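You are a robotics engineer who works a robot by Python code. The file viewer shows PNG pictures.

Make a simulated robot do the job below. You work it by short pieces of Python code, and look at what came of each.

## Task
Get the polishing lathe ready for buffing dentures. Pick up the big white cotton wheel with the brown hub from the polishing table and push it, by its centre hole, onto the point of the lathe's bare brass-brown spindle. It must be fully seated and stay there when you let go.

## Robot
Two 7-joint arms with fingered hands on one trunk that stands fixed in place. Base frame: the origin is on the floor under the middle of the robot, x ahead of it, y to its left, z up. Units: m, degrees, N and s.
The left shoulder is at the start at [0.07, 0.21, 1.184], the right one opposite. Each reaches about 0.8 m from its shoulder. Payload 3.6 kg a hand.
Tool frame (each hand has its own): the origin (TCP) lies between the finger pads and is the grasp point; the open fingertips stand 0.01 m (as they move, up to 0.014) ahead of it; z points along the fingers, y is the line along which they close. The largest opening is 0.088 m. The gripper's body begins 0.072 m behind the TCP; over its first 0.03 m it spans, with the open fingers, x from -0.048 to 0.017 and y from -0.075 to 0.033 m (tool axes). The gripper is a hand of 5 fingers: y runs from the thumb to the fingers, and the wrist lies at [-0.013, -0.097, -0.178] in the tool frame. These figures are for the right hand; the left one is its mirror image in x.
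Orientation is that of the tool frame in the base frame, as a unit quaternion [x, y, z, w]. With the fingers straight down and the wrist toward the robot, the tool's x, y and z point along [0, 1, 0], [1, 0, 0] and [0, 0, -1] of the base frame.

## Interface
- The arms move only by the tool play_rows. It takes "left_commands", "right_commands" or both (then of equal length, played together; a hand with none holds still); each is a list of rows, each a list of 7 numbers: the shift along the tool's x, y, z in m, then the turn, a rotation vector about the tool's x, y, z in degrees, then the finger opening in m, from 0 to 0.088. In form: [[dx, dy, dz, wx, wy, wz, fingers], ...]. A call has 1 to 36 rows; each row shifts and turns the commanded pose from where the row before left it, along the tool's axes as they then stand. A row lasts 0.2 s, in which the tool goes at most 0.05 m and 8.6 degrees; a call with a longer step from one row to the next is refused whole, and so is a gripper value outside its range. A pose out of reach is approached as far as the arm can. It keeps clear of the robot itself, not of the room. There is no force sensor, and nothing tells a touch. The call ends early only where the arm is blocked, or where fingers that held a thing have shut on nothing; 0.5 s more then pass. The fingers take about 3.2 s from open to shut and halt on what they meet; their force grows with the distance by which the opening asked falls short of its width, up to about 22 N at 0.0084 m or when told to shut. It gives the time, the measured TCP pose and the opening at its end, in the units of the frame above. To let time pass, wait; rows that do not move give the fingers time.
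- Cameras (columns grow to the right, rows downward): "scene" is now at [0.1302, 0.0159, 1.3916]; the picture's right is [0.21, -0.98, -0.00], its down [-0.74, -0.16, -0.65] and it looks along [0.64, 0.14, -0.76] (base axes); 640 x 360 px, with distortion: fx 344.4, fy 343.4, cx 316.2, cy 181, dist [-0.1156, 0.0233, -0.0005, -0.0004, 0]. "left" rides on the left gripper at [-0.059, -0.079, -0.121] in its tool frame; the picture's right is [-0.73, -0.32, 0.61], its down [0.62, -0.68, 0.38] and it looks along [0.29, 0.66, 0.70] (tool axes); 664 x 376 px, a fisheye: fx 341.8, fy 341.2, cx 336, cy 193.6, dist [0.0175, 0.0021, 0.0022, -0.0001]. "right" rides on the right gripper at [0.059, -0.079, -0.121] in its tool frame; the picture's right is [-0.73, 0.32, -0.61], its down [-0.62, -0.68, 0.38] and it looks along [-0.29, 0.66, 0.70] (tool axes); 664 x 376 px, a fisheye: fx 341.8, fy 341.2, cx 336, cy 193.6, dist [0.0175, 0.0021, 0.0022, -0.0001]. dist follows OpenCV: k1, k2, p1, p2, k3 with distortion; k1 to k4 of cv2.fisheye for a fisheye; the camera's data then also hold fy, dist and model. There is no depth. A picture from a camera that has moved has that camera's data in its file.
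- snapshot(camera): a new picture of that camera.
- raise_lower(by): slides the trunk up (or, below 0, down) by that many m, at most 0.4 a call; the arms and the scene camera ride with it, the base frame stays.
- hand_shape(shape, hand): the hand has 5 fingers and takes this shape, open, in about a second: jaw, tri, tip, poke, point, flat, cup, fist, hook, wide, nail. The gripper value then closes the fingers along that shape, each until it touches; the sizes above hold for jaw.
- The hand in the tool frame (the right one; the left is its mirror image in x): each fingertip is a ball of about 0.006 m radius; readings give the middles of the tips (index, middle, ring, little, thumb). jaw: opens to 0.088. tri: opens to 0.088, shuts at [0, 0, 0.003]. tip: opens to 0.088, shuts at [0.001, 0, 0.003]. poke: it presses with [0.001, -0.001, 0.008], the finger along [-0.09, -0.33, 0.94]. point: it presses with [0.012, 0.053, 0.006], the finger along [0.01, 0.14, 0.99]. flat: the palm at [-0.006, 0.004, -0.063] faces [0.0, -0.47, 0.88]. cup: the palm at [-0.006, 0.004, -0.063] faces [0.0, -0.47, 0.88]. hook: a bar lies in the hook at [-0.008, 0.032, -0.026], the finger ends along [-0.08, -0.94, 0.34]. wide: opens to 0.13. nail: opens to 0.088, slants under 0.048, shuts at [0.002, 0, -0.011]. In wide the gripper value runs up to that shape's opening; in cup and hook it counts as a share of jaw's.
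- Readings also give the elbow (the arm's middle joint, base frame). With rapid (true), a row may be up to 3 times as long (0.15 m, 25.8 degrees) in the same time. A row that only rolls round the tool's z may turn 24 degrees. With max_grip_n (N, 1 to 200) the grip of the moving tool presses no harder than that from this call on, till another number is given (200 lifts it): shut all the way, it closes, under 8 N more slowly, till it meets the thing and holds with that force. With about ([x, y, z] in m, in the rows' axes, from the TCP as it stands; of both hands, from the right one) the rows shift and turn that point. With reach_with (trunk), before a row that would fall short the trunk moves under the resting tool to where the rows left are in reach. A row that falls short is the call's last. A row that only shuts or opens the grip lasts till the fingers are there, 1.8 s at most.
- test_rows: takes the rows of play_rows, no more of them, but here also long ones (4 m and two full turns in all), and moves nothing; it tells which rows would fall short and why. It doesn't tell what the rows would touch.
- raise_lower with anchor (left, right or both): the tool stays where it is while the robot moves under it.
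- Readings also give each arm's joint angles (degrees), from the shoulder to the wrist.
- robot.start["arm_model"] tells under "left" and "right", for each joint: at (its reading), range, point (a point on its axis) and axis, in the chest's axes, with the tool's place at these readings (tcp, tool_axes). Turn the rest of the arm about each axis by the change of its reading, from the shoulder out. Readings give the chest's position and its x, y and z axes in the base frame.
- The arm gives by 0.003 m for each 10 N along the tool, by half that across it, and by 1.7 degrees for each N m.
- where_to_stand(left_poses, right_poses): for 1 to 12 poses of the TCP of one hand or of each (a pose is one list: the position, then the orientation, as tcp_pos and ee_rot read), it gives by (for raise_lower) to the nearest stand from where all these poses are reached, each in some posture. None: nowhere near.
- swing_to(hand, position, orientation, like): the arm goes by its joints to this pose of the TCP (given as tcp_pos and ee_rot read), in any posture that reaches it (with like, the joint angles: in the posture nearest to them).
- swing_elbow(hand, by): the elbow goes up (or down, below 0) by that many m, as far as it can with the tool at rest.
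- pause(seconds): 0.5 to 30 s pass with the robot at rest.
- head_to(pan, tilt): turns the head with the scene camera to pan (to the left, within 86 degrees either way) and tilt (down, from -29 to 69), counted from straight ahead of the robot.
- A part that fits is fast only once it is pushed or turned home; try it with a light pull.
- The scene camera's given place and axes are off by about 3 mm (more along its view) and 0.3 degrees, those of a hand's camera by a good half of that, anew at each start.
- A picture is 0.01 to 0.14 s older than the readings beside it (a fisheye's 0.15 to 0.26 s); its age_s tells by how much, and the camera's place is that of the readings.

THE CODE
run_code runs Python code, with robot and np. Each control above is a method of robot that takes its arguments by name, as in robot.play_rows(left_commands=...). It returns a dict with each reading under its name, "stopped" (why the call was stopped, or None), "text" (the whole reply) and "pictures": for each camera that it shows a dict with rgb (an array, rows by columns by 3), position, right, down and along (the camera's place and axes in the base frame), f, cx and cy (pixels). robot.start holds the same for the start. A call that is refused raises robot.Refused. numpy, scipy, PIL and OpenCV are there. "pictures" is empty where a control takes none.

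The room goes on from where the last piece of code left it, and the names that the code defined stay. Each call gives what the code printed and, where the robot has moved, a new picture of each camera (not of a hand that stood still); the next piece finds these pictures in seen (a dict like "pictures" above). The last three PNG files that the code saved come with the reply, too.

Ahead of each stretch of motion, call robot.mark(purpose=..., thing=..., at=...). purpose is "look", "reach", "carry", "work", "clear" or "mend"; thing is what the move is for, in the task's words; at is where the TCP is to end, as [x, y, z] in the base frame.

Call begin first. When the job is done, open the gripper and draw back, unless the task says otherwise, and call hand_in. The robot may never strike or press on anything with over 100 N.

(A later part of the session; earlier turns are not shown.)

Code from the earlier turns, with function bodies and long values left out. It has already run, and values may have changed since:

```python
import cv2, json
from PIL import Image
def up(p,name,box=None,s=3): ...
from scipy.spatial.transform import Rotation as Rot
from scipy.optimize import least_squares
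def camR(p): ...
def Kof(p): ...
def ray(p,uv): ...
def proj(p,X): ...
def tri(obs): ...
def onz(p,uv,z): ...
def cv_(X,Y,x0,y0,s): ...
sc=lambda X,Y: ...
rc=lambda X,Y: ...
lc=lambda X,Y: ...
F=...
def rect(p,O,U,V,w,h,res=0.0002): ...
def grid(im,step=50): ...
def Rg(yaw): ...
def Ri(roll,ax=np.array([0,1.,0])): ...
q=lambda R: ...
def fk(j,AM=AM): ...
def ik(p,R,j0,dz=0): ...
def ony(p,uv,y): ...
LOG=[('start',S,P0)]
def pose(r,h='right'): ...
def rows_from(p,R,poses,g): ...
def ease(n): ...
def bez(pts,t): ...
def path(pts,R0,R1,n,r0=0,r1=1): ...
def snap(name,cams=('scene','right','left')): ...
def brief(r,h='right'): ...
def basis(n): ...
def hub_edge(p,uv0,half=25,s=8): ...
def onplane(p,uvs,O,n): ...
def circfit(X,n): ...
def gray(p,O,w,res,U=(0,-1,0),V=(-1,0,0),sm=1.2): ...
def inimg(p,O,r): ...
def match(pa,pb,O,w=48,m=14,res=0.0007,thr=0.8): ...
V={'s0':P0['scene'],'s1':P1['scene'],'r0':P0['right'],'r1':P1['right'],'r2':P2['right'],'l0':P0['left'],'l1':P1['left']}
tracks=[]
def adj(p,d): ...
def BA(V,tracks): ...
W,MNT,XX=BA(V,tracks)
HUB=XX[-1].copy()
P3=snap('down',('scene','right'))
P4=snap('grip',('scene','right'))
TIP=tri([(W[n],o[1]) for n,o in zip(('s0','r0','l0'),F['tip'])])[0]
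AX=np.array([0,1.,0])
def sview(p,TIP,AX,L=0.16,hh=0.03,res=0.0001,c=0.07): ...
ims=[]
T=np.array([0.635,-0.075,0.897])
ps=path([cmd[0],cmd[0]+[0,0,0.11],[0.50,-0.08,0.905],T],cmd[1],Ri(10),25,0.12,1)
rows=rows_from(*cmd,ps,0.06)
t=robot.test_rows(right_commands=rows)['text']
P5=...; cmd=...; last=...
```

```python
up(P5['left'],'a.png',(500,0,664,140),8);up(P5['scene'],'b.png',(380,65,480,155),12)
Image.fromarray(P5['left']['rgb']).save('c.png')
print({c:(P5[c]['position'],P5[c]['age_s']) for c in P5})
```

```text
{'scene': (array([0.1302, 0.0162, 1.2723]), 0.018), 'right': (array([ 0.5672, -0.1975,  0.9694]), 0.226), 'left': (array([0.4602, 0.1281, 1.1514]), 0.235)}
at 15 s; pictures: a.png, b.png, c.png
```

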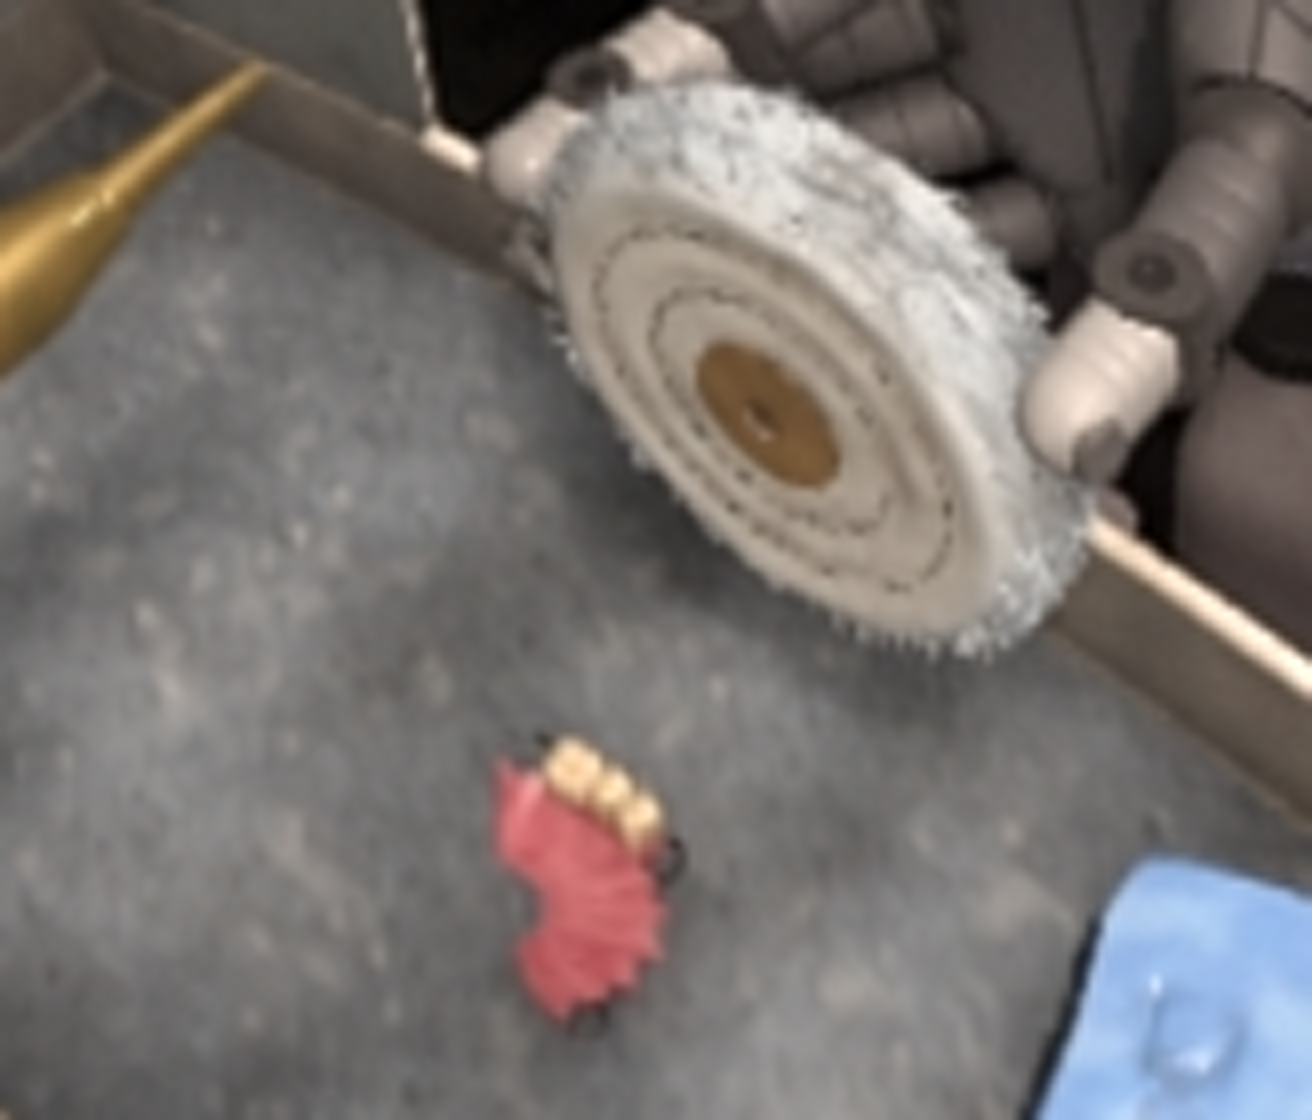

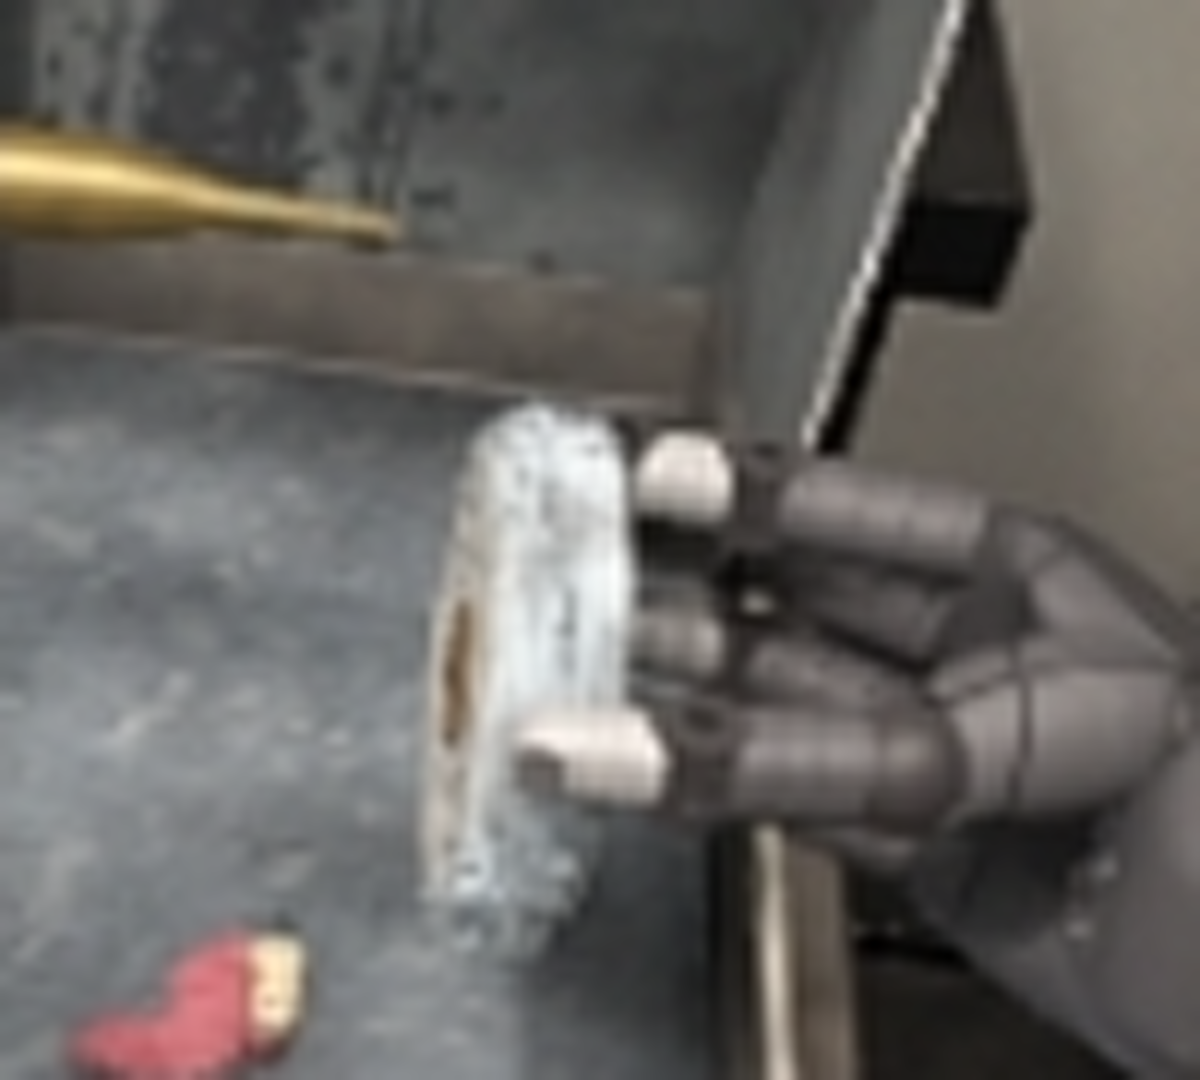

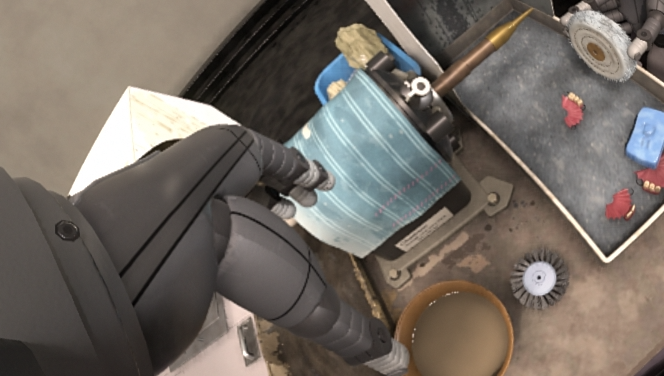

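```python
import time
def match2(pa,pb,O,U,Vv,w=48,m=10,res=0.0007,thr=0.8,sm=1.2):
    A=gray(pa,O,w+2*m,res,U,Vv,sm)[m:-m,m:-m];B=gray(pb,O,w+2*m,res,U,Vv,sm)
    c=cv2.matchTemplate(B,A,cv2.TM_CCOEFF_NORMED);y,x=np.unravel_index(c.argmax(),c.shape)
    if c[y,x]<thr or min(x,y)<2 or max(x,y)>2*m-2: return None
    g=np.array([c[y,x+1]-c[y,x-1],c[y+1,x]-c[y-1,x]])/2
    hxy=(c[y+1,x+1]+c[y-1,x-1]-c[y+1,x-1]-c[y-1,x+1])/4
    Hh=np.array([[c[y,x+1]+c[y,x-1]-2*c[y,x],hxy],[hxy,c[y+1,x]+c[y-1,x]-2*c[y,x]]]);ev=np.linalg.eigvalsh(-Hh)
    if ev[0]<0.2*ev[1]: return None
    d=(np.array([x,y])-np.linalg.solve(Hh,g)-m)*res
    return proj(pb,np.array(O)+d[0]*np.array(U)+d[1]*np.array(Vv))[0]
o=[]
for x in np.arange(0.8,0.9,0.001):
    a,b=[gray(W[k],[x,-0.02,0.86],80,0.001,(0,-1,0),(0,0,-1)) for k in('s1','r0')];o.append((np.corrcoef(a.ravel(),b.ravel())[0,1],x))
XB=max(o)[1];print(max(o))
# landmarks: point, plane axes, reference views
LM=[(X,(0,-1,0),(-1,0,0),list(t[1])) for X,t in zip(XX[:-1],tracks[:-1])]
for y in np.arange(-0.10,0.04,0.02):
    for z in np.arange(0.83,0.98,0.02):
        O=np.array([XB,y,z]);ob={'s1':proj(W['s1'],O)[0]}
        if not inimg(W['s1'],O,0.015):continue
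        for k in('s0','r0','r1','l0','l1'):
            if inimg(W[k],O,0.01):
                uv=match2(W['s1'],W[k],O,(0,-1,0),(0,0,-1),sm=1.8)
                if uv is not None:ob[k]=uv
        if len(ob)>=3:
            X,e=tri([(W[k],v) for k,v in ob.items()])
            if np.abs(e).max()<0.35:LM.append((X,(0,-1,0),(0,0,-1),list(ob)))
print(len(LM))
def reg(p,c,verbose=True):
    p=adj(p,MNT['srl'.index(c)]);Xs=[];us=[]
    pref={'s':['s1','s0'],'l':['l1','l0'],'r':['r1','s1','r0']}[c]
    for X,U,Vv,ks in LM:
        if not inimg(p,X,0.012):continue
        for k in pref:
            if k in ks:
                uv=match2(W[k],p,X,U,Vv,sm=1.6,thr=0.8 if c=='r' else 0.88)
                if uv is not None:Xs.append(X);us.append(uv);break
    if len(Xs)<3: print(c,'few',len(Xs));return p
    def f(d):
        e=(proj(adj(p,d),np.array(Xs))-us).ravel()/0.2
        return np.r_[np.sign(e)*np.sqrt(4*np.log1p(e*e/4)),d/[.7,.7,.7,.1,.1,.1]]
    d=least_squares(lambda d:np.r_[(proj(adj(p,d),np.array(Xs))-us).ravel(),d/[.7,.7,.7,.1,.1,.1]],np.zeros(6),loss='soft_l1').x
    d=least_squares(f,d).x;o=adj(p,d)
    if verbose:print(c,len(Xs),d.round(2),np.median(np.abs(proj(o,np.array(Xs))-us)).round(2))
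    return o
Q5={c[0]:reg(P5[c],c[0]) for c in P5}
tipobs=[(Q5['r'],cv_(538,435,150,50,4)),(Q5['l'],cv_(265,68,500,0,8)),(Q5['s'],cv_(398,229,380,65,12))]
print('tip',*tri(tipobs))
print('hole',*tri([(Q5['l'],cv_(765,418,500,0,8)),(Q5['s'],cv_(456,672,380,65,12))]))
# ring model from the table views
def polar(p,C,n,rs,ths,ch=None):
    u,v,n=basis(n);X=C+rs[None,:,None]*(np.cos(ths)[:,None,None]*u+np.sin(ths)[:,None,None]*v)
    uv=proj(p,X.reshape(-1,3)).astype(np.float32).reshape(len(ths),len(rs),2)
    return cv2.remap(p['rgb'].astype(np.float32),uv[...,0],uv[...,1],cv2.INTER_CUBIC),uv
ths=np.radians(np.arange(0,360,2.))
def ringpts(p,C,n,r,w=0.003,thr=0.08,mn=60):
    rs=np.arange(r-w,r+w,0.00005);im,uv=polar(p,C,n,rs,ths);g=cv2.GaussianBlur(im.mean(2),(0,0),2,sigmaY=0.1);out=[];k=20
    d=(np.minimum(g[:,:-2*k],g[:,2*k:])-g[:,k:-k])/(g[:,k:-k]+1);d2=g[:,:-2*k]+g[:,2*k:]-2*g[:,k:-k]
    for i in range(len(ths)):
        j=d2[i].argmax()
        if d[i,j]>thr and 0<j<d.shape[1]-1 and np.median(g[i])>mn:out.append(uv[i,j+k])
    return np.array(out).reshape(-1,2)
Z=np.array([0,0,1.])
for k in('r1','r2'):
    for r in(0.0178,0.027):
        pts=ringpts(W[k],HUB,Z,r,thr=0.03);c,rr,sd=circfit(onplane(W[k],pts,HUB,Z),Z);print(k,len(pts),(c-HUB)*1000,rr,sd,ray(W[k],proj(W[k],HUB)[0])[1])
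    e=hub_edge(W[k],proj(W[k],HUB)[0])[::5];c,rr,sd=circfit(onplane(W[k],e,HUB,Z),Z);print('hub',(c-HUB)*1000,rr)
```

```text
(np.float64(0.7301591015141048), np.float64(0.8630000000000001))
114
s 97 [-0.03 -0.17  0.01 -0.01  0.01 -0.01] 0.03
r 22 [-0.33  1.46  0.62 -0.2   0.09 -0.14] 0.13
l 62 [ 0.01 -0.69 -0.25  0.03 -0.06 -0.01] 0.04
tip [ 0.6936 -0.0463  0.9205] [array([0.4, 0.8]), array([-0.1, -0.5]), array([-0. , -0.1])]
hole [ 0.631  -0.062   0.8854] [array([-0. , -0.8]), array([-0.3,  0.3])]
r1 149 [ 0.0198 -0.1643  0.    ] 0.017941374997625714 0.00011362201733627391 [-0.0484  0.1761 -0.9832]
r1 129 [ 0.0234 -0.1666 -0.    ] 0.026924105705154112 0.00012663953678283355 [-0.0484  0.1761 -0.9832]
hub [-0.0611 -0.0588  0.    ] 0.010512695501208251
r2 147 [-0.3781 -0.4547 -0.    ] 0.01795733968333703 0.0001240640291303178 [ 0.3455  0.3864 -0.8552]
r2 131 [-0.3293 -0.4636  0.    ] 0.026971447521508717 0.00016389563603529724 [ 0.3455  0.3864 -0.8552]
hub [-0.0413 -0.014  -0.    ] 0.010872257289309043
at 15 s; pictures: none, as the robot has not moved
```

```python
def hubpts(p,C,n):
    rs=np.arange(0.007,0.0145,0.00005);im,uv=polar(p,C,n,rs,ths);out=[]
    g=cv2.GaussianBlur(im@np.array([.3,.59,.11],np.float32),(0,0),3,sigmaY=0.1)
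    for i in range(len(ths)):
        if uv[i].min()<0.5:continue
        dg=np.diff(g[i]);j=dg.argmax();a=im[i,max(j-25,0)];b=im[i,min(j+25,len(rs)-1)]
        if 10<j<len(rs)-10 and a[0]>1.5*a[2] and b.mean()>1.25*a.mean():out.append((uv[i,j]+uv[i,j+1])/2)
    return np.array(out).reshape(-1,2)
def rays(p,uv): return np.array([ray(p,x)[1] for x in uv]).reshape(-1,3)
def fitwheel(views,C,n,th=0.0195,show=None,sth=0.0005):
    # C: front hole centre, n: toward the lathe ; views: (camera, 'f'/'b')
    for it in range(4):
        D=[]
        for p,sd in views:
            for r,dep in((0.0109,0),(0.018,0.0009),(0.027,0.0009)):
                off=-dep if sd=='f' else -th+dep
                uv=hubpts(p,C+n*off,n) if dep==0 else ringpts(p,C+n*off,n,r,w=0.004 if it==0 else 0.0022,thr=0.05,mn=40)
                uv=uv[uv.min(1)>1] if len(uv) else uv
                if len(uv):D.append((p,sd,r,dep,rays(p,uv),uv))
        u,v,_=basis(n)
        def un(x):
            nn=n+u*x[3]/57.3+v*x[4]/57.3;return C+x[:3]/1000,nn/np.linalg.norm(nn),th+x[5]/1000
        def f(x):
            c,nn,t=un(x);out=[[(t-0.0195)/sth]]
            for p,sd,r,dep,d,_ in D:
                cc=c+nn*(-dep if sd=='f' else -t+dep);o=p['position'];X=o+d*(((cc-o)@nn)/(d@nn))[:,None]
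                out.append((np.linalg.norm(X-cc,axis=1)-r)/0.0003)
            return np.concatenate(out)
        s=least_squares(f,np.zeros(6),loss='soft_l1' if it==0 else 'cauchy');C,n,th=un(s.x)
    if show:
        ims=[]
        for p,sd in views:
            c=proj(p,C+n*(0 if sd=='f' else -th))[0];x0,y0=max(int(c[0])-65,0),max(int(c[1])-65,0);x0=min(x0,664-130)
            im=cv2.resize(p['rgb'][y0:y0+130,x0:x0+130],None,fx=6,fy=6,interpolation=cv2.INTER_CUBIC);u,v,_=basis(n)
            for pp,s2,r,dep,d,uv in D:
                if pp is p:
                    for a in uv:cv2.circle(im,tuple(((a-[x0,y0]+.5)*6).astype(int).tolist()),1,(255,0,0),-1)
                    for a in proj(p,C+n*(-dep if sd=='f' else -th+dep)+r*(np.outer(np.cos(ths[::4]),u)+np.outer(np.sin(ths[::4]),v))):cv2.circle(im,tuple(((a-[x0,y0]+.5)*6).astype(int).tolist()),1,(0,255,0),-1)
            ims.append(im)
        Image.fromarray(np.hstack(ims)).save(show)
    return C,n,round(th,4),len(s.fun),round(float(np.median(np.abs(s.fun))*.3),3)
C0=np.array([0.631,-0.062,0.8858])
fl=fitwheel([(Q5['l'],'f')],C0,AX);print(fl)
fr=fitwheel([(Q5['r'],'b')],C0,fl[1]);print(fr)
fb=fitwheel([(Q5['l'],'f'),(Q5['r'],'b')],C0,fl[1],show='a.png');print(fb)
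p,R=pose(last);print(R.T@(fb[0]-p),R.T@fb[1])
print(proj(Q5['s'],fb[0]),cv_(456,672,380,65,12))
TIP=np.array([0.6938,-0.0465,0.9203])
ims=[]
for cam in(Q5['s'],W['r0'],W['r1'],Q5['r'],W['l0'],Q5['l']):
    im,v=sview(cam,TIP,AX,hh=0.026);im=np.clip(255*(im/255.)**0.7,0,255).astype(np.uint8);im=grid(im,100);print(v)
    for o in(-1,1):
        cv2.line(im,(0,130+o*80),(1100,130+o*80),(0,255,255),1);cv2.line(im,(1180,130+o*38),(1500,130+o*15),(0,255,255),1)
    ims.append(im)
Image.fromarray(np.vstack(ims)).save('b.png')
```

```text
(array([ 0.6322, -0.0638,  0.8825]), array([-0.0618,  0.998 , -0.0103]), np.float64(0.0195), 302, 0.219)
(array([ 0.6321, -0.0623,  0.8841]), array([-0.0379,  0.9977, -0.0565]), np.float64(0.0195), 207, 0.106)
(array([ 0.6301, -0.0615,  0.8857]), array([-0.0567,  0.9979, -0.0321]), np.float64(0.0224), 508, 0.235)
[-0.0118 -0.0016  0.0141] [-0.0402 -0.0495  0.998 ]
[[416.9576 120.9857]] [417.5417 120.5417]
[-0.5279  0.     -0.8493]
[-0.8087  0.     -0.5883]
[-0.6643  0.     -0.7475]
[-0.3447  0.     -0.9387]
[-0.8328  0.     -0.5535]
[-0.7016  0.     -0.7125]
at 15 s; pictures: a.png, b.png
```

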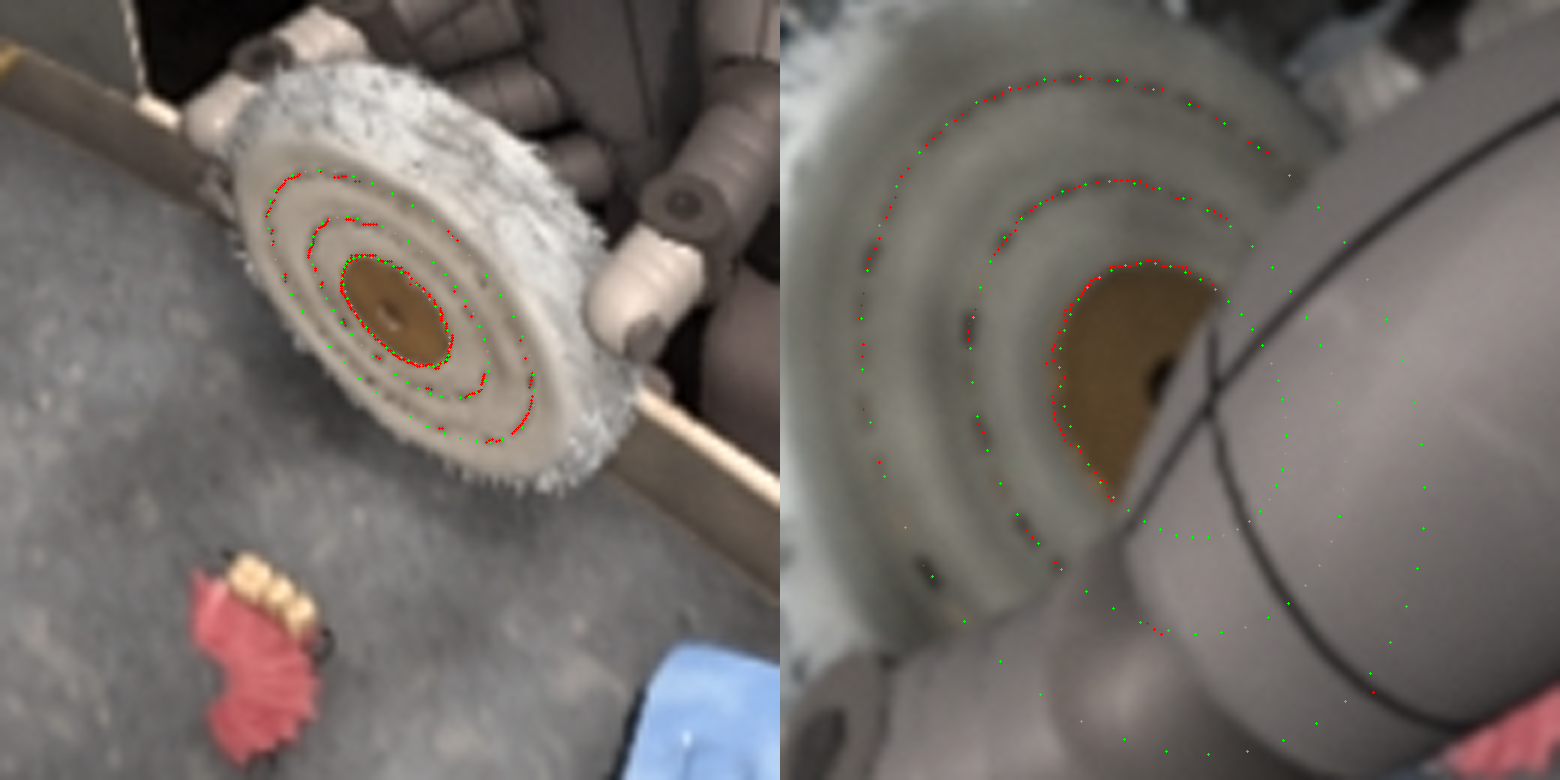

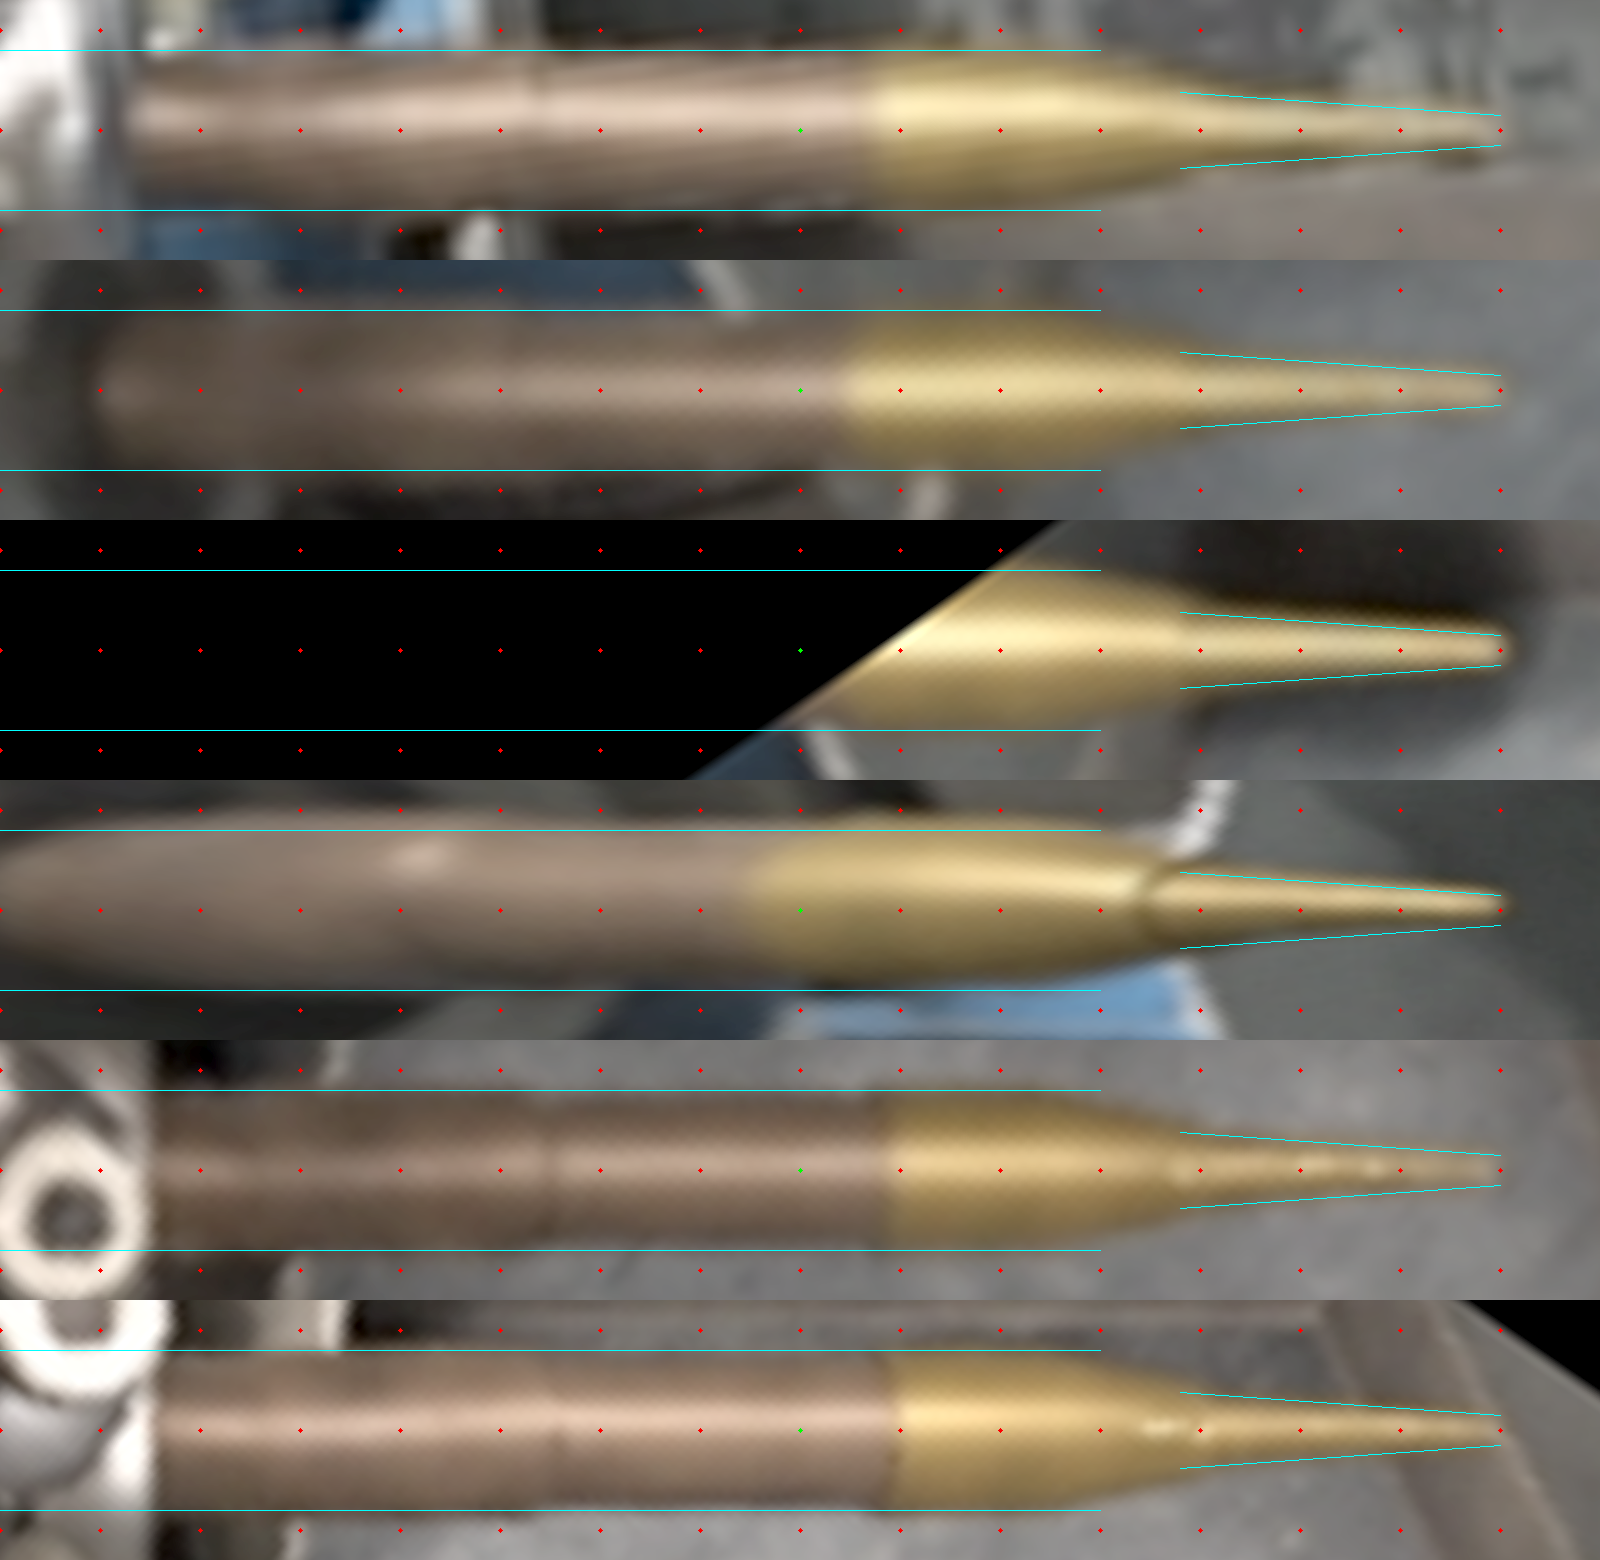

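```python
V2=dict(V);V2.update(s5=P5['scene'],r5=P5['right'],l5=P5['left'],r3=P3['right'])
W2=dict(W);W2.update(s5=Q5['s'],r5=Q5['r'],l5=Q5['l'],r3=adj(P3['right'],MNT[1]))
def build(W2,LM):
    tr=[]
    for X,U,Vv,ks in LM:
        ref=[k for k in(('s1','r0') if Vv==(0,0,-1) else('r1','l1','l0','r0')) if k in ks][0]
        t={ref:proj(W2[ref],X)[0]}
        for k in W2:
            if k!=ref and inimg(W2[k],X,0.016):
                uv=match2(W2[ref],W2[k],X,U,Vv,sm=1.6,thr=0.8,m=6)
                if uv is not None:t[k]=uv
        if len(t)>=3:tr.append([X.copy(),t,U,Vv])
    return tr
tr2=build(W2,LM)
im=cv2.resize(P5['right']['rgb'],None,fx=2,fy=2,interpolation=cv2.INTER_CUBIC)
for t in tr2:
    if 'r5' in t[1]:
        a=(t[1]['r5']+.5)*2;b=a+(proj(Q5['r'],t[0])[0]-t[1]['r5'])*40
        cv2.circle(im,tuple(a.astype(int).tolist()),3,(0,255,0),1);cv2.line(im,tuple(a.astype(int).tolist()),tuple(b.astype(int).tolist()),(255,0,0),1)
Image.fromarray(im).save('a.png')
tr2.append([HUB.copy(),tracks[-1][1]])
tr2.append([TIP.copy(),{'r5':proj(Q5['r'],TIP+np.array([0.3447,0,0.9387])*0.0005)[0],'l5':proj(Q5['l'],TIP)[0],'l0':proj(W['l0'],TIP)[0],'r0':proj(W['r0'],TIP)[0],'r1':proj(W['r1'],TIP-AX*0.0003)[0],'s5':proj(Q5['s'],TIP)[0]}])
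t0=time.time();W2,MNT2,XX2=BA(V2,tr2);print(time.time()-t0,XX2[-2:])
print({k:(proj(W2[k],XX2[-1])[0]-u).round(2) for k,u in tr2[-1][1].items()})
print('wall x',np.array([x[0] for x,t in zip(XX2,tr2) if len(t)>2 and t[3]==(0,0,-1)]))
fl=fitwheel([(W2['l5'],'f')],C0,AX);print(fl)
fr=fitwheel([(W2['r5'],'b')],C0,fl[1]);print(fr)
fb=fitwheel([(W2['l5'],'f'),(W2['r5'],'b')],C0,fl[1],sth=0.0001);print(fb)
print('hole',*tri([(W2['l5'],proj(W2['l5'],fl[0])[0]),(W2['s5'],cv_(456,672,380,65,12))]))
for k in('r1','r2','r3'):print(k,fitwheel([(W2[k],'b')],HUB-Z*0.0195,-Z))
```

```text
code8:51: RuntimeWarning: Mean of empty slice.
  m,v,X=un(x);r=[(m/sm).ravel(),(v/sv).ravel(),(X[tb,2]-X[tb,2].mean())/0.001]
numpy/_core/_methods.py:144: RuntimeWarning: invalid value encountered in scalar divide
  ret = ret.dtype.type(ret / rcount)
[[ 1.5609  1.1391  0.39    0.1273 -0.0062  0.1844]
 [ 1.7408  1.5846 -2.2102 -0.2468  0.1323  0.0163]
 [ 1.2171 -0.4668 -0.6151 -0.1814  0.0094  0.12  ]]
{'s0': (111, 0.04), 's1': (110, 0.03), 'r0': (90, 0.05), 'r1': (70, 0.05), 'r2': (10, 0.03), 'l0': (87, 0.04), 'l1': (71, 0.03), 's5': (98, 0.03), 'r5': (23, 0.04), 'l5': (68, 0.04), 'r3': (10, 0.07)}
[[-0.02  0.08 -0.14  0.    0.    0.01]
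 [ 0.    0.02  0.08  0.   -0.   -0.  ]
 [ 0.42 -0.56 -0.26  0.1   0.03  0.06]
 [-0.14 -0.21  0.12 -0.08 -0.02  0.  ]
 [-0.1   0.45 -0.04 -0.05 -0.    0.01]
 [ 0.25  0.48 -0.22 -0.04 -0.01  0.01]
 [ 0.05  0.03  0.17 -0.02  0.04  0.03]
 [ 0.07 -0.06  0.06 -0.    0.   -0.  ]
 [ 0.07  0.73  0.16 -0.05  0.02 -0.08]
 [-0.12 -0.57 -0.01  0.01 -0.02 -0.01]
 [ 0.02 -0.17 -0.21  0.01  0.01  0.02]]
numpy/_core/fromnumeric.py:3860: RuntimeWarning: Mean of empty slice.
  return _methods._mean(a, axis=axis, dtype=dtype,
table z nan
20.35819411277771 [[ 0.4339 -0.0868  0.7998]
 [ 0.6945 -0.0477  0.9206]]
{'r5': array([0.07, 0.12]), 'l5': array([ 0.03, -0.1 ]), 'l0': array([-0.08,  0.  ]), 'r0': array([0.12, 0.06]), 'r1': array([-0.1 , -0.14]), 's5': array([ 0.12, -0.11])}
wall x [0.8616 0.8601 0.8627 0.8617 0.8618 0.8618 0.8618 0.8616 0.8616 0.8618 0.8617 0.8617 0.8618 0.8617 0.8619 0.8616 0.8616 0.8618 0.8617 0.862  0.8615
 0.8619 0.8618 0.8616 0.8616 0.8617 0.862  0.8618 0.8599 0.8608 0.8621 0.8618 0.8615]
(array([ 0.6328, -0.0648,  0.8827]), array([-0.0591,  0.9982, -0.0087]), np.float64(0.0195), 300, 0.212)
(array([ 0.6326, -0.0634,  0.884 ]), array([-0.0345,  0.998 , -0.0532]), np.float64(0.0195), 207, 0.109)
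(array([ 0.631 , -0.0628,  0.8855]), array([-0.0506,  0.9984, -0.0256]), np.float64(0.0217), 507, 0.224)
hole [ 0.6312 -0.063   0.886 ] [array([-0. , -0.6]), array([-0.2,  0.2])]
r1 (array([ 0.4336, -0.0863,  0.7793]), array([-0.0118,  0.0151, -0.9998]), np.float64(0.0195), 351, 0.12)
r2 (array([ 0.4338, -0.0869,  0.7807]), array([ 0.0022,  0.0058, -1.    ]), np.float64(0.0195), 419, 0.122)
r3 (array([ 0.4352, -0.0841,  0.7771]), array([-0.0054,  0.0316, -0.9995]), np.float64(0.0195), 298, 0.143)
at 15 s; pictures: a.png
```

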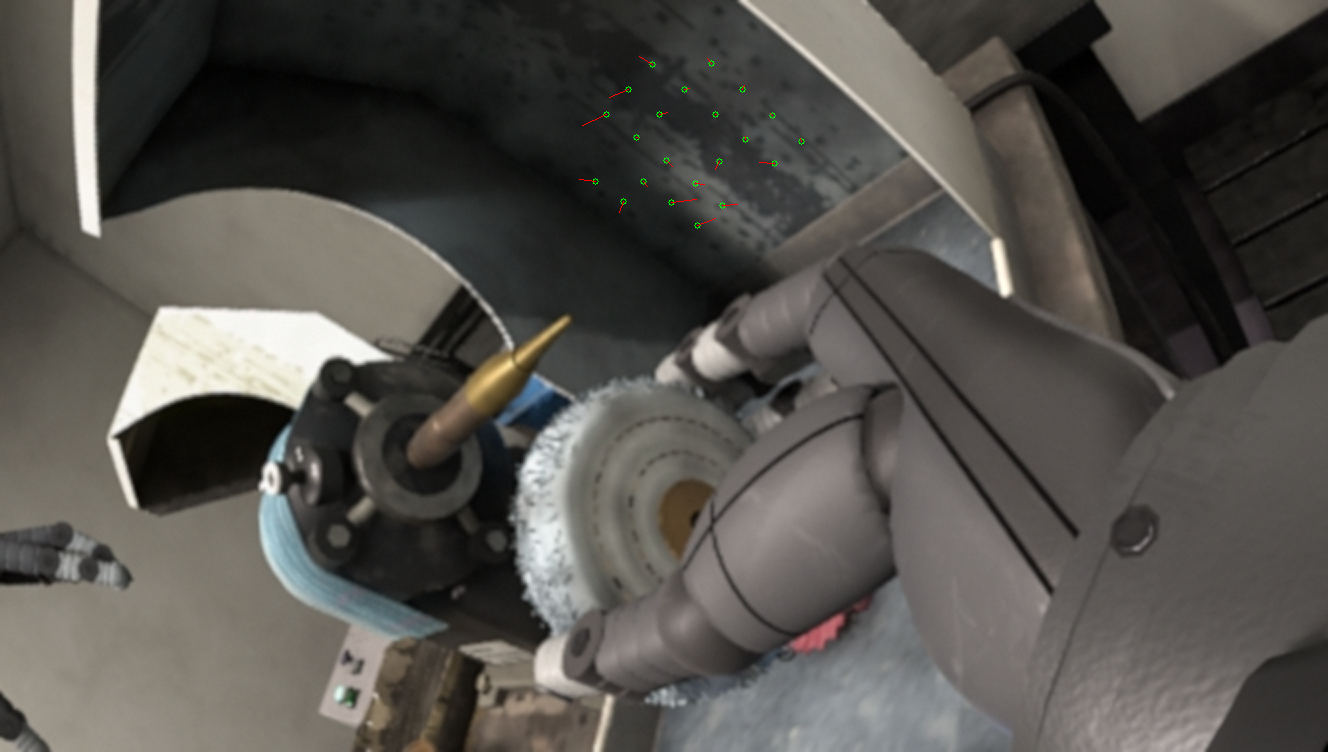

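```python
from scipy.ndimage import maximum_filter
TIP=XX2[-1].copy();HUB=XX2[-2].copy();MNT=MNT2;W=W2
LM=[(x,t[2],t[3],list(t[1])) for x,t in zip(XX2,tr2) if len(t)>2]
def dashes(p,C,n,thr=0.03):
    u,v,n=basis(n);im=rect(p,C,u,v,800,800,0.0001);g=np.log(im.astype(np.float32).mean(2)+5)
    d=cv2.GaussianBlur(cv2.morphologyEx(cv2.GaussianBlur(g,(0,0),1.5),cv2.MORPH_BLACKHAT,cv2.getStructuringElement(cv2.MORPH_ELLIPSE,(29,29))),(0,0),7)
    ys,xs=np.nonzero((d==maximum_filter(d,31))&(d>thr));r=np.hypot(xs-400,ys-400)/1e4
    ok=((abs(r-.018)<.001)|(abs(r-.027)<.001));xs,ys=xs[ok],ys[ok]
    return im,xs,ys,proj(p,C+np.outer(xs-400,u)/1e4+np.outer(ys-400,v)/1e4)
ims=[];DS={}
for k,C,n in(('r2',HUB-Z*0.0009,Z),('r3',HUB-Z*0.0009,Z),('r5',fr[0]-fr[1]*0.0186,-fr[1]),('l5',fl[0]-fl[1]*0.0009,fl[1])):
    im,xs,ys,uv=dashes(W[k],C,n);im=np.clip(im*(200/np.percentile(im,80)),0,255).astype(np.uint8);DS[k]=(xs,ys,uv)
    for x,y in zip(xs,ys):cv2.circle(im,(int(x),int(y)),2,(255,0,0),-1)
    for r in(25,110,180,270):cv2.circle(im,(400,400),r,(0,255,0),1) if r<150 else 0
    ims.append(im);r=np.hypot(xs-400,ys-400);a=np.degrees(np.arctan2(ys-400,xs-400))
    print(k,np.median(np.diff(np.sort(a[r<220]))),np.median(np.diff(np.sort(a[r>220]))))
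Image.fromarray(np.vstack([np.hstack(ims[:2]),np.hstack(ims[2:])])).save('a.png')
im,v=sview(W['s5'],fb[0],AX,L=0.08,hh=0.1,c=0);print(v);Image.fromarray(grid(im,50)).save('b.png')
```

```text
r2 12.584763728845843 8.528238804212435
r3 12.908419207740955 8.411306329554897
r5 12.885339512470699 8.682645548991623
l5 26.103929723821906 11.863175858746324
[-0.6101  0.     -0.7923]
at 15 s; pictures: a.png, b.png
```

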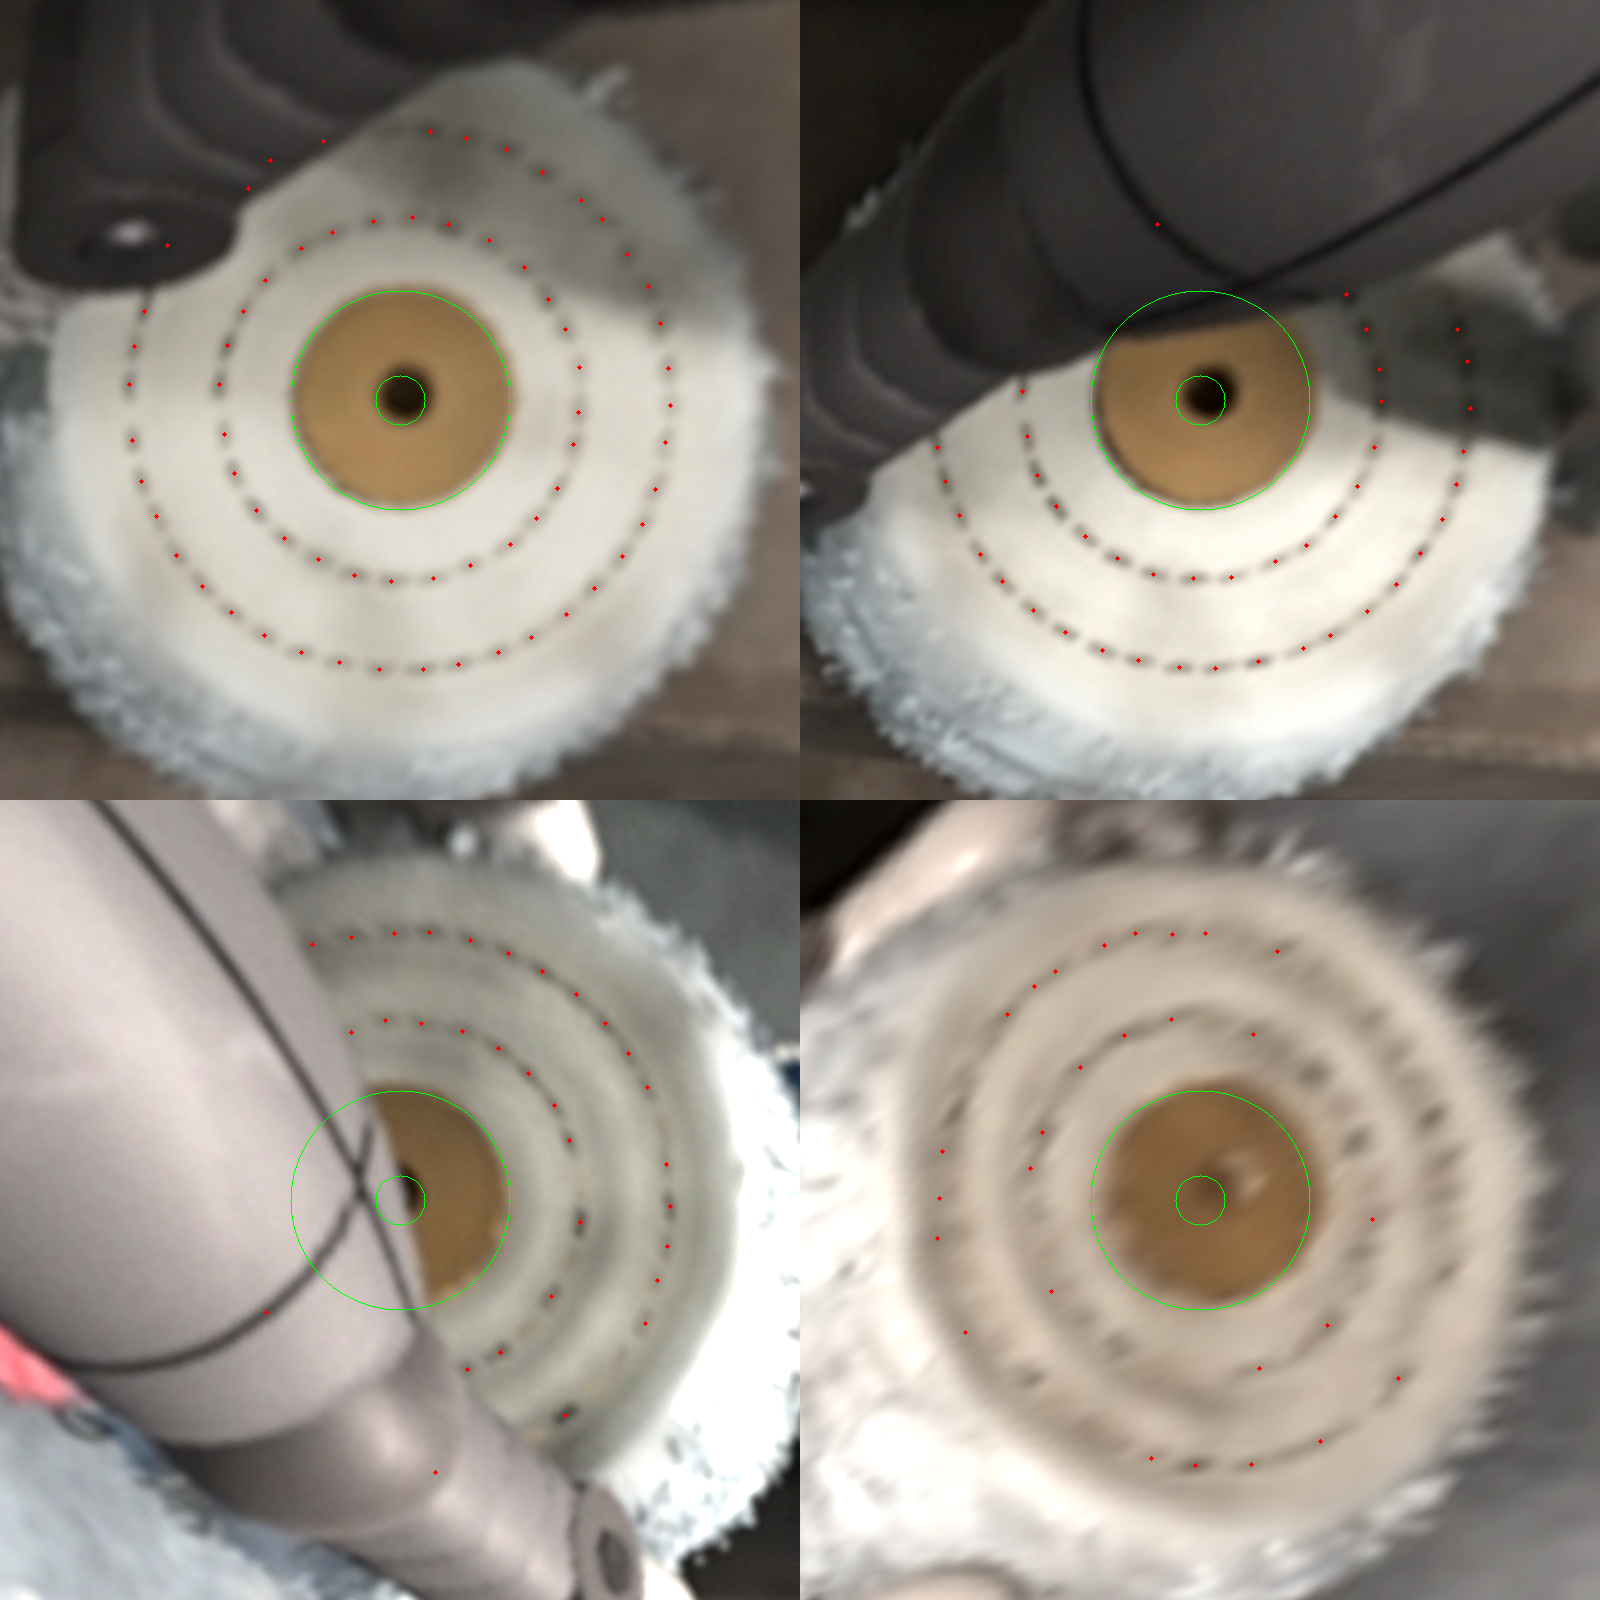

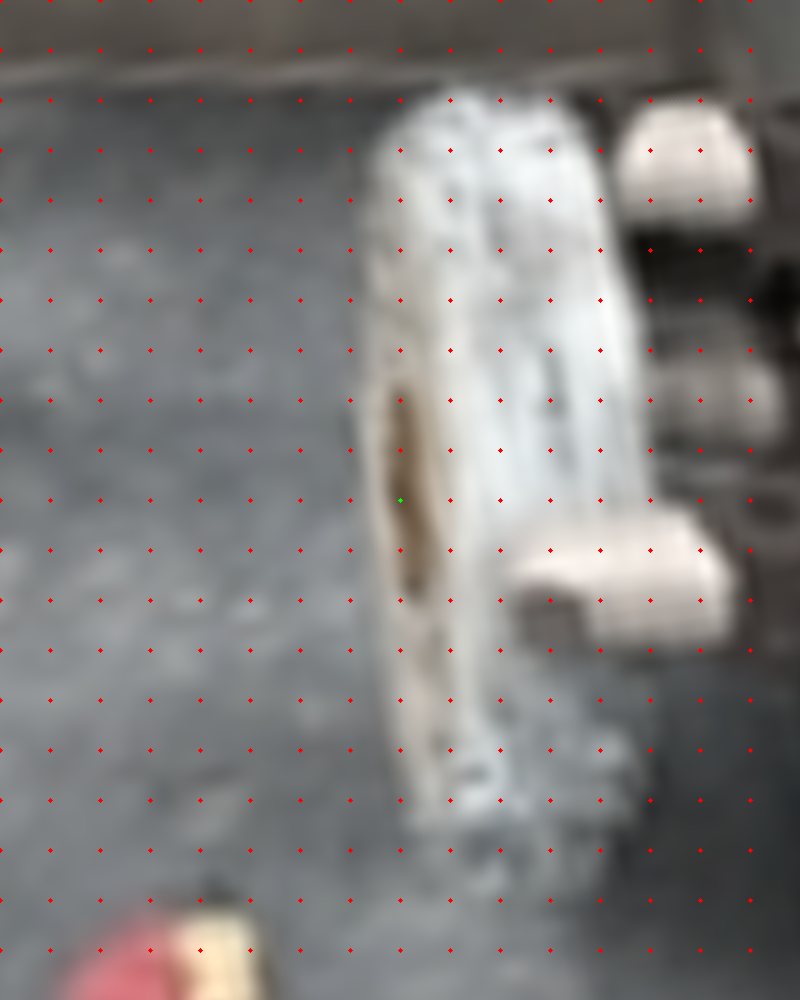

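```python
xs,ys,uv=DS['r2'];ok=~((ys<260)&(xs<330)&(np.hypot(xs-400,ys-400)>220))
MD=onplane(W['r2'],uv[ok],HUB-Z*0.0009,Z)-(HUB-Z*0.0009)   # model stitches, z toward the hand
def pnp(cam,C,n,guess=None,verbose=True):
    # C: centre of the back stitch plane, n toward the lathe
    _,xs,ys,uv=dashes(cam,C,-n);u,v,nn=basis(-n);B=np.array([u,v,nn]).T;res=[]
    ob=(onplane(cam,uv,C,n)-C)@B
    cost=[(np.minimum(np.linalg.norm(ob[:,None]-Rot.from_euler('z',a,degrees=True).apply(MD)[None],axis=2).min(1),0.001).mean(),a) for a in np.arange(0,360,.5)]
    cs=[c for i,c in enumerate(cost) if c[0]<=min(x[0] for x in cost[max(i-8,0):i+8])]
    for _,a in sorted(cs)[:6]:
        R0=B@Rot.from_euler('z',a,degrees=True).as_matrix();d=np.linalg.norm(ob[:,None]-(MD@R0.T@B)[None],axis=2);j=d.argmin(1);k=d.min(1)<0.0013
        f=lambda x:(proj(cam,C+x[:3]/1000+Rot.from_rotvec(x[3:],degrees=True).apply(MD[j[k]]@R0.T))-uv[k]).ravel()/0.3
        s=least_squares(f,np.zeros(6),loss='soft_l1');res.append((round(s.cost/k.sum(),3),int(k.sum()),a,C+s.x[:3]/1000,Rot.from_rotvec(s.x[3:],degrees=True).apply(n)))
    res.sort(key=lambda r:r[0])
    if verbose:
        for r in res[:3]:print('  ',r)
    return res[0][3:]
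print('r3');pnp(W['r3'],HUB-Z*0.0009,-Z)
print('r5');Cb,nb=pnp(W['r5'],fr[0]-fr[1]*0.0186,fr[1])
# where does the wheel axis meet the left and scene rays?
for cam,uv in((W['l5'],proj(W['l5'],fl[0])[0]),(W['s5'],cv_(456,672,380,65,12))):
    o,d=ray(cam,uv);s=np.linalg.lstsq(np.c_[nb,-d],o-Cb,rcond=None)[0];print(s,Cb+nb*s[0],(o+d*s[1]-Cb-nb*s[0])*1000)
print('table',np.median([l[0][2] for l in LM if l[0][0]<0.49]))
```

```text
r3
   (np.float64(1.516), 41, np.float64(295.5), array([ 0.4346, -0.086 ,  0.7979]), array([ 0.0042,  0.0059, -1.    ]))
   (np.float64(1.594), 40, np.float64(321.0), array([ 0.4345, -0.0861,  0.7979]), array([-0.0009,  0.0009, -1.    ]))
   (np.float64(1.665), 41, np.float64(270.0), array([ 0.4351, -0.0853,  0.7967]), array([ 0.0006,  0.0187, -0.9998]))
r5
   (np.float64(1.186), 27, np.float64(134.0), array([ 0.6336, -0.0815,  0.8847]), array([-0.041 ,  0.9976, -0.0561]))
   (np.float64(1.612), 30, np.float64(159.5), array([ 0.6331, -0.0821,  0.885 ]), array([-0.0424,  0.9977, -0.0527]))
   (np.float64(1.662), 27, np.float64(261.5), array([ 0.6338, -0.0807,  0.8845]), array([-0.0253,  0.9987, -0.0433]))
[0.0173 0.3714] [ 0.6329 -0.0643  0.8837] [-0.5173 -0.0384 -0.3049]
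[0.0177 0.6396] [ 0.6328 -0.0638  0.8837] [0.7663 0.0866 0.9808]
table 0.7797528631869952
at 15 s; pictures: none, as the robot has not moved
```

```python
r4=[l for l in LOG if l[0]=='grip'][0][1];p4,R4=pose(r4)
im=rect(adj(P4['scene'],MNT[0]),p4+R4@[0.008,0,-0.05],-R4[:,1],R4[:,2],1000,800,0.0002);Image.fromarray(grid(im,50)).save('a.png')
for uv in [(497,120),(480,95),(440,57),(400,22),(375,2)]:print(ony(W['r5'],uv,-0.131))
for XY in [(1000,385),(1040,335),(1062,300),(1072,272)]:print(ony(W['s0'],cv_(*XY,200,0,4),-0.131))
p5=np.array([0.6343,-0.0755,0.8968]);R5=cmd[1]
Cw=np.array([0.6318,-0.0633,0.8843]);nw=np.array([-0.048,0.998,-0.046]);nw/=np.linalg.norm(nw)
ct=R5.T@(Cw-p5);nt=R5.T@nw;print(ct,nt)
def align(a,b):
    c=np.cross(a,b);return Rot.from_rotvec(c/np.linalg.norm(c)*np.arctan2(np.linalg.norm(c),a@b)).as_matrix()
RT=Ri(35);RT=align(RT@nt,AX)@RT
T=TIP-AX*0.006-RT@ct;print(T,RT)
for t in([0.012,0.062,-0.02],[0.015,0.05,-0.05],[0.017,0.033,-0.072],[0.059,-0.079,-0.121]):print(T+RT@t)
ps=path([p5,(p5+T)/2+[0.01,-0.002,0],T],R5,RT,10);rows=rows_from(p5,R5,ps,0.06)
print(robot.test_rows(right_commands=rows)['text'])
```

```text
[ 0.7671 -0.131   0.8104]
[ 0.7761 -0.131   0.8312]
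[ 0.7692 -0.131   0.8773]
[ 0.7644 -0.131   0.9141]
[ 0.7613 -0.131   0.9342]
[ 0.745  -0.131   0.9915]
[ 0.7012 -0.131   1.049 ]
[ 0.6845 -0.131   1.0773]
[ 0.6837 -0.131   1.0915]
[-0.0127 -0.0003  0.0122] [-0.0536 -0.0393  0.9978]
[ 0.7012 -0.0665  0.9306] [[ 0.5719  0.8179  0.0629]
 [-0.0536 -0.0393  0.9978]
 [ 0.8186 -0.574   0.0214]]
[ 0.7575 -0.0896  0.9044]
[ 0.7475 -0.1192  0.9131]
[ 0.7334 -0.1406  0.924 ]
[ 0.6627 -0.1873  1.0216]
every row is in reach
right fingertips at the last pose, as now bent (base frame): [[0.74, -0.064, 0.911], [0.733, -0.063, 0.898], [0.723, -0.065, 0.887], [0.714, -0.079, 0.877], [0.669, -0.061, 0.954]]
at 15 s; pictures: scene, a.png
```

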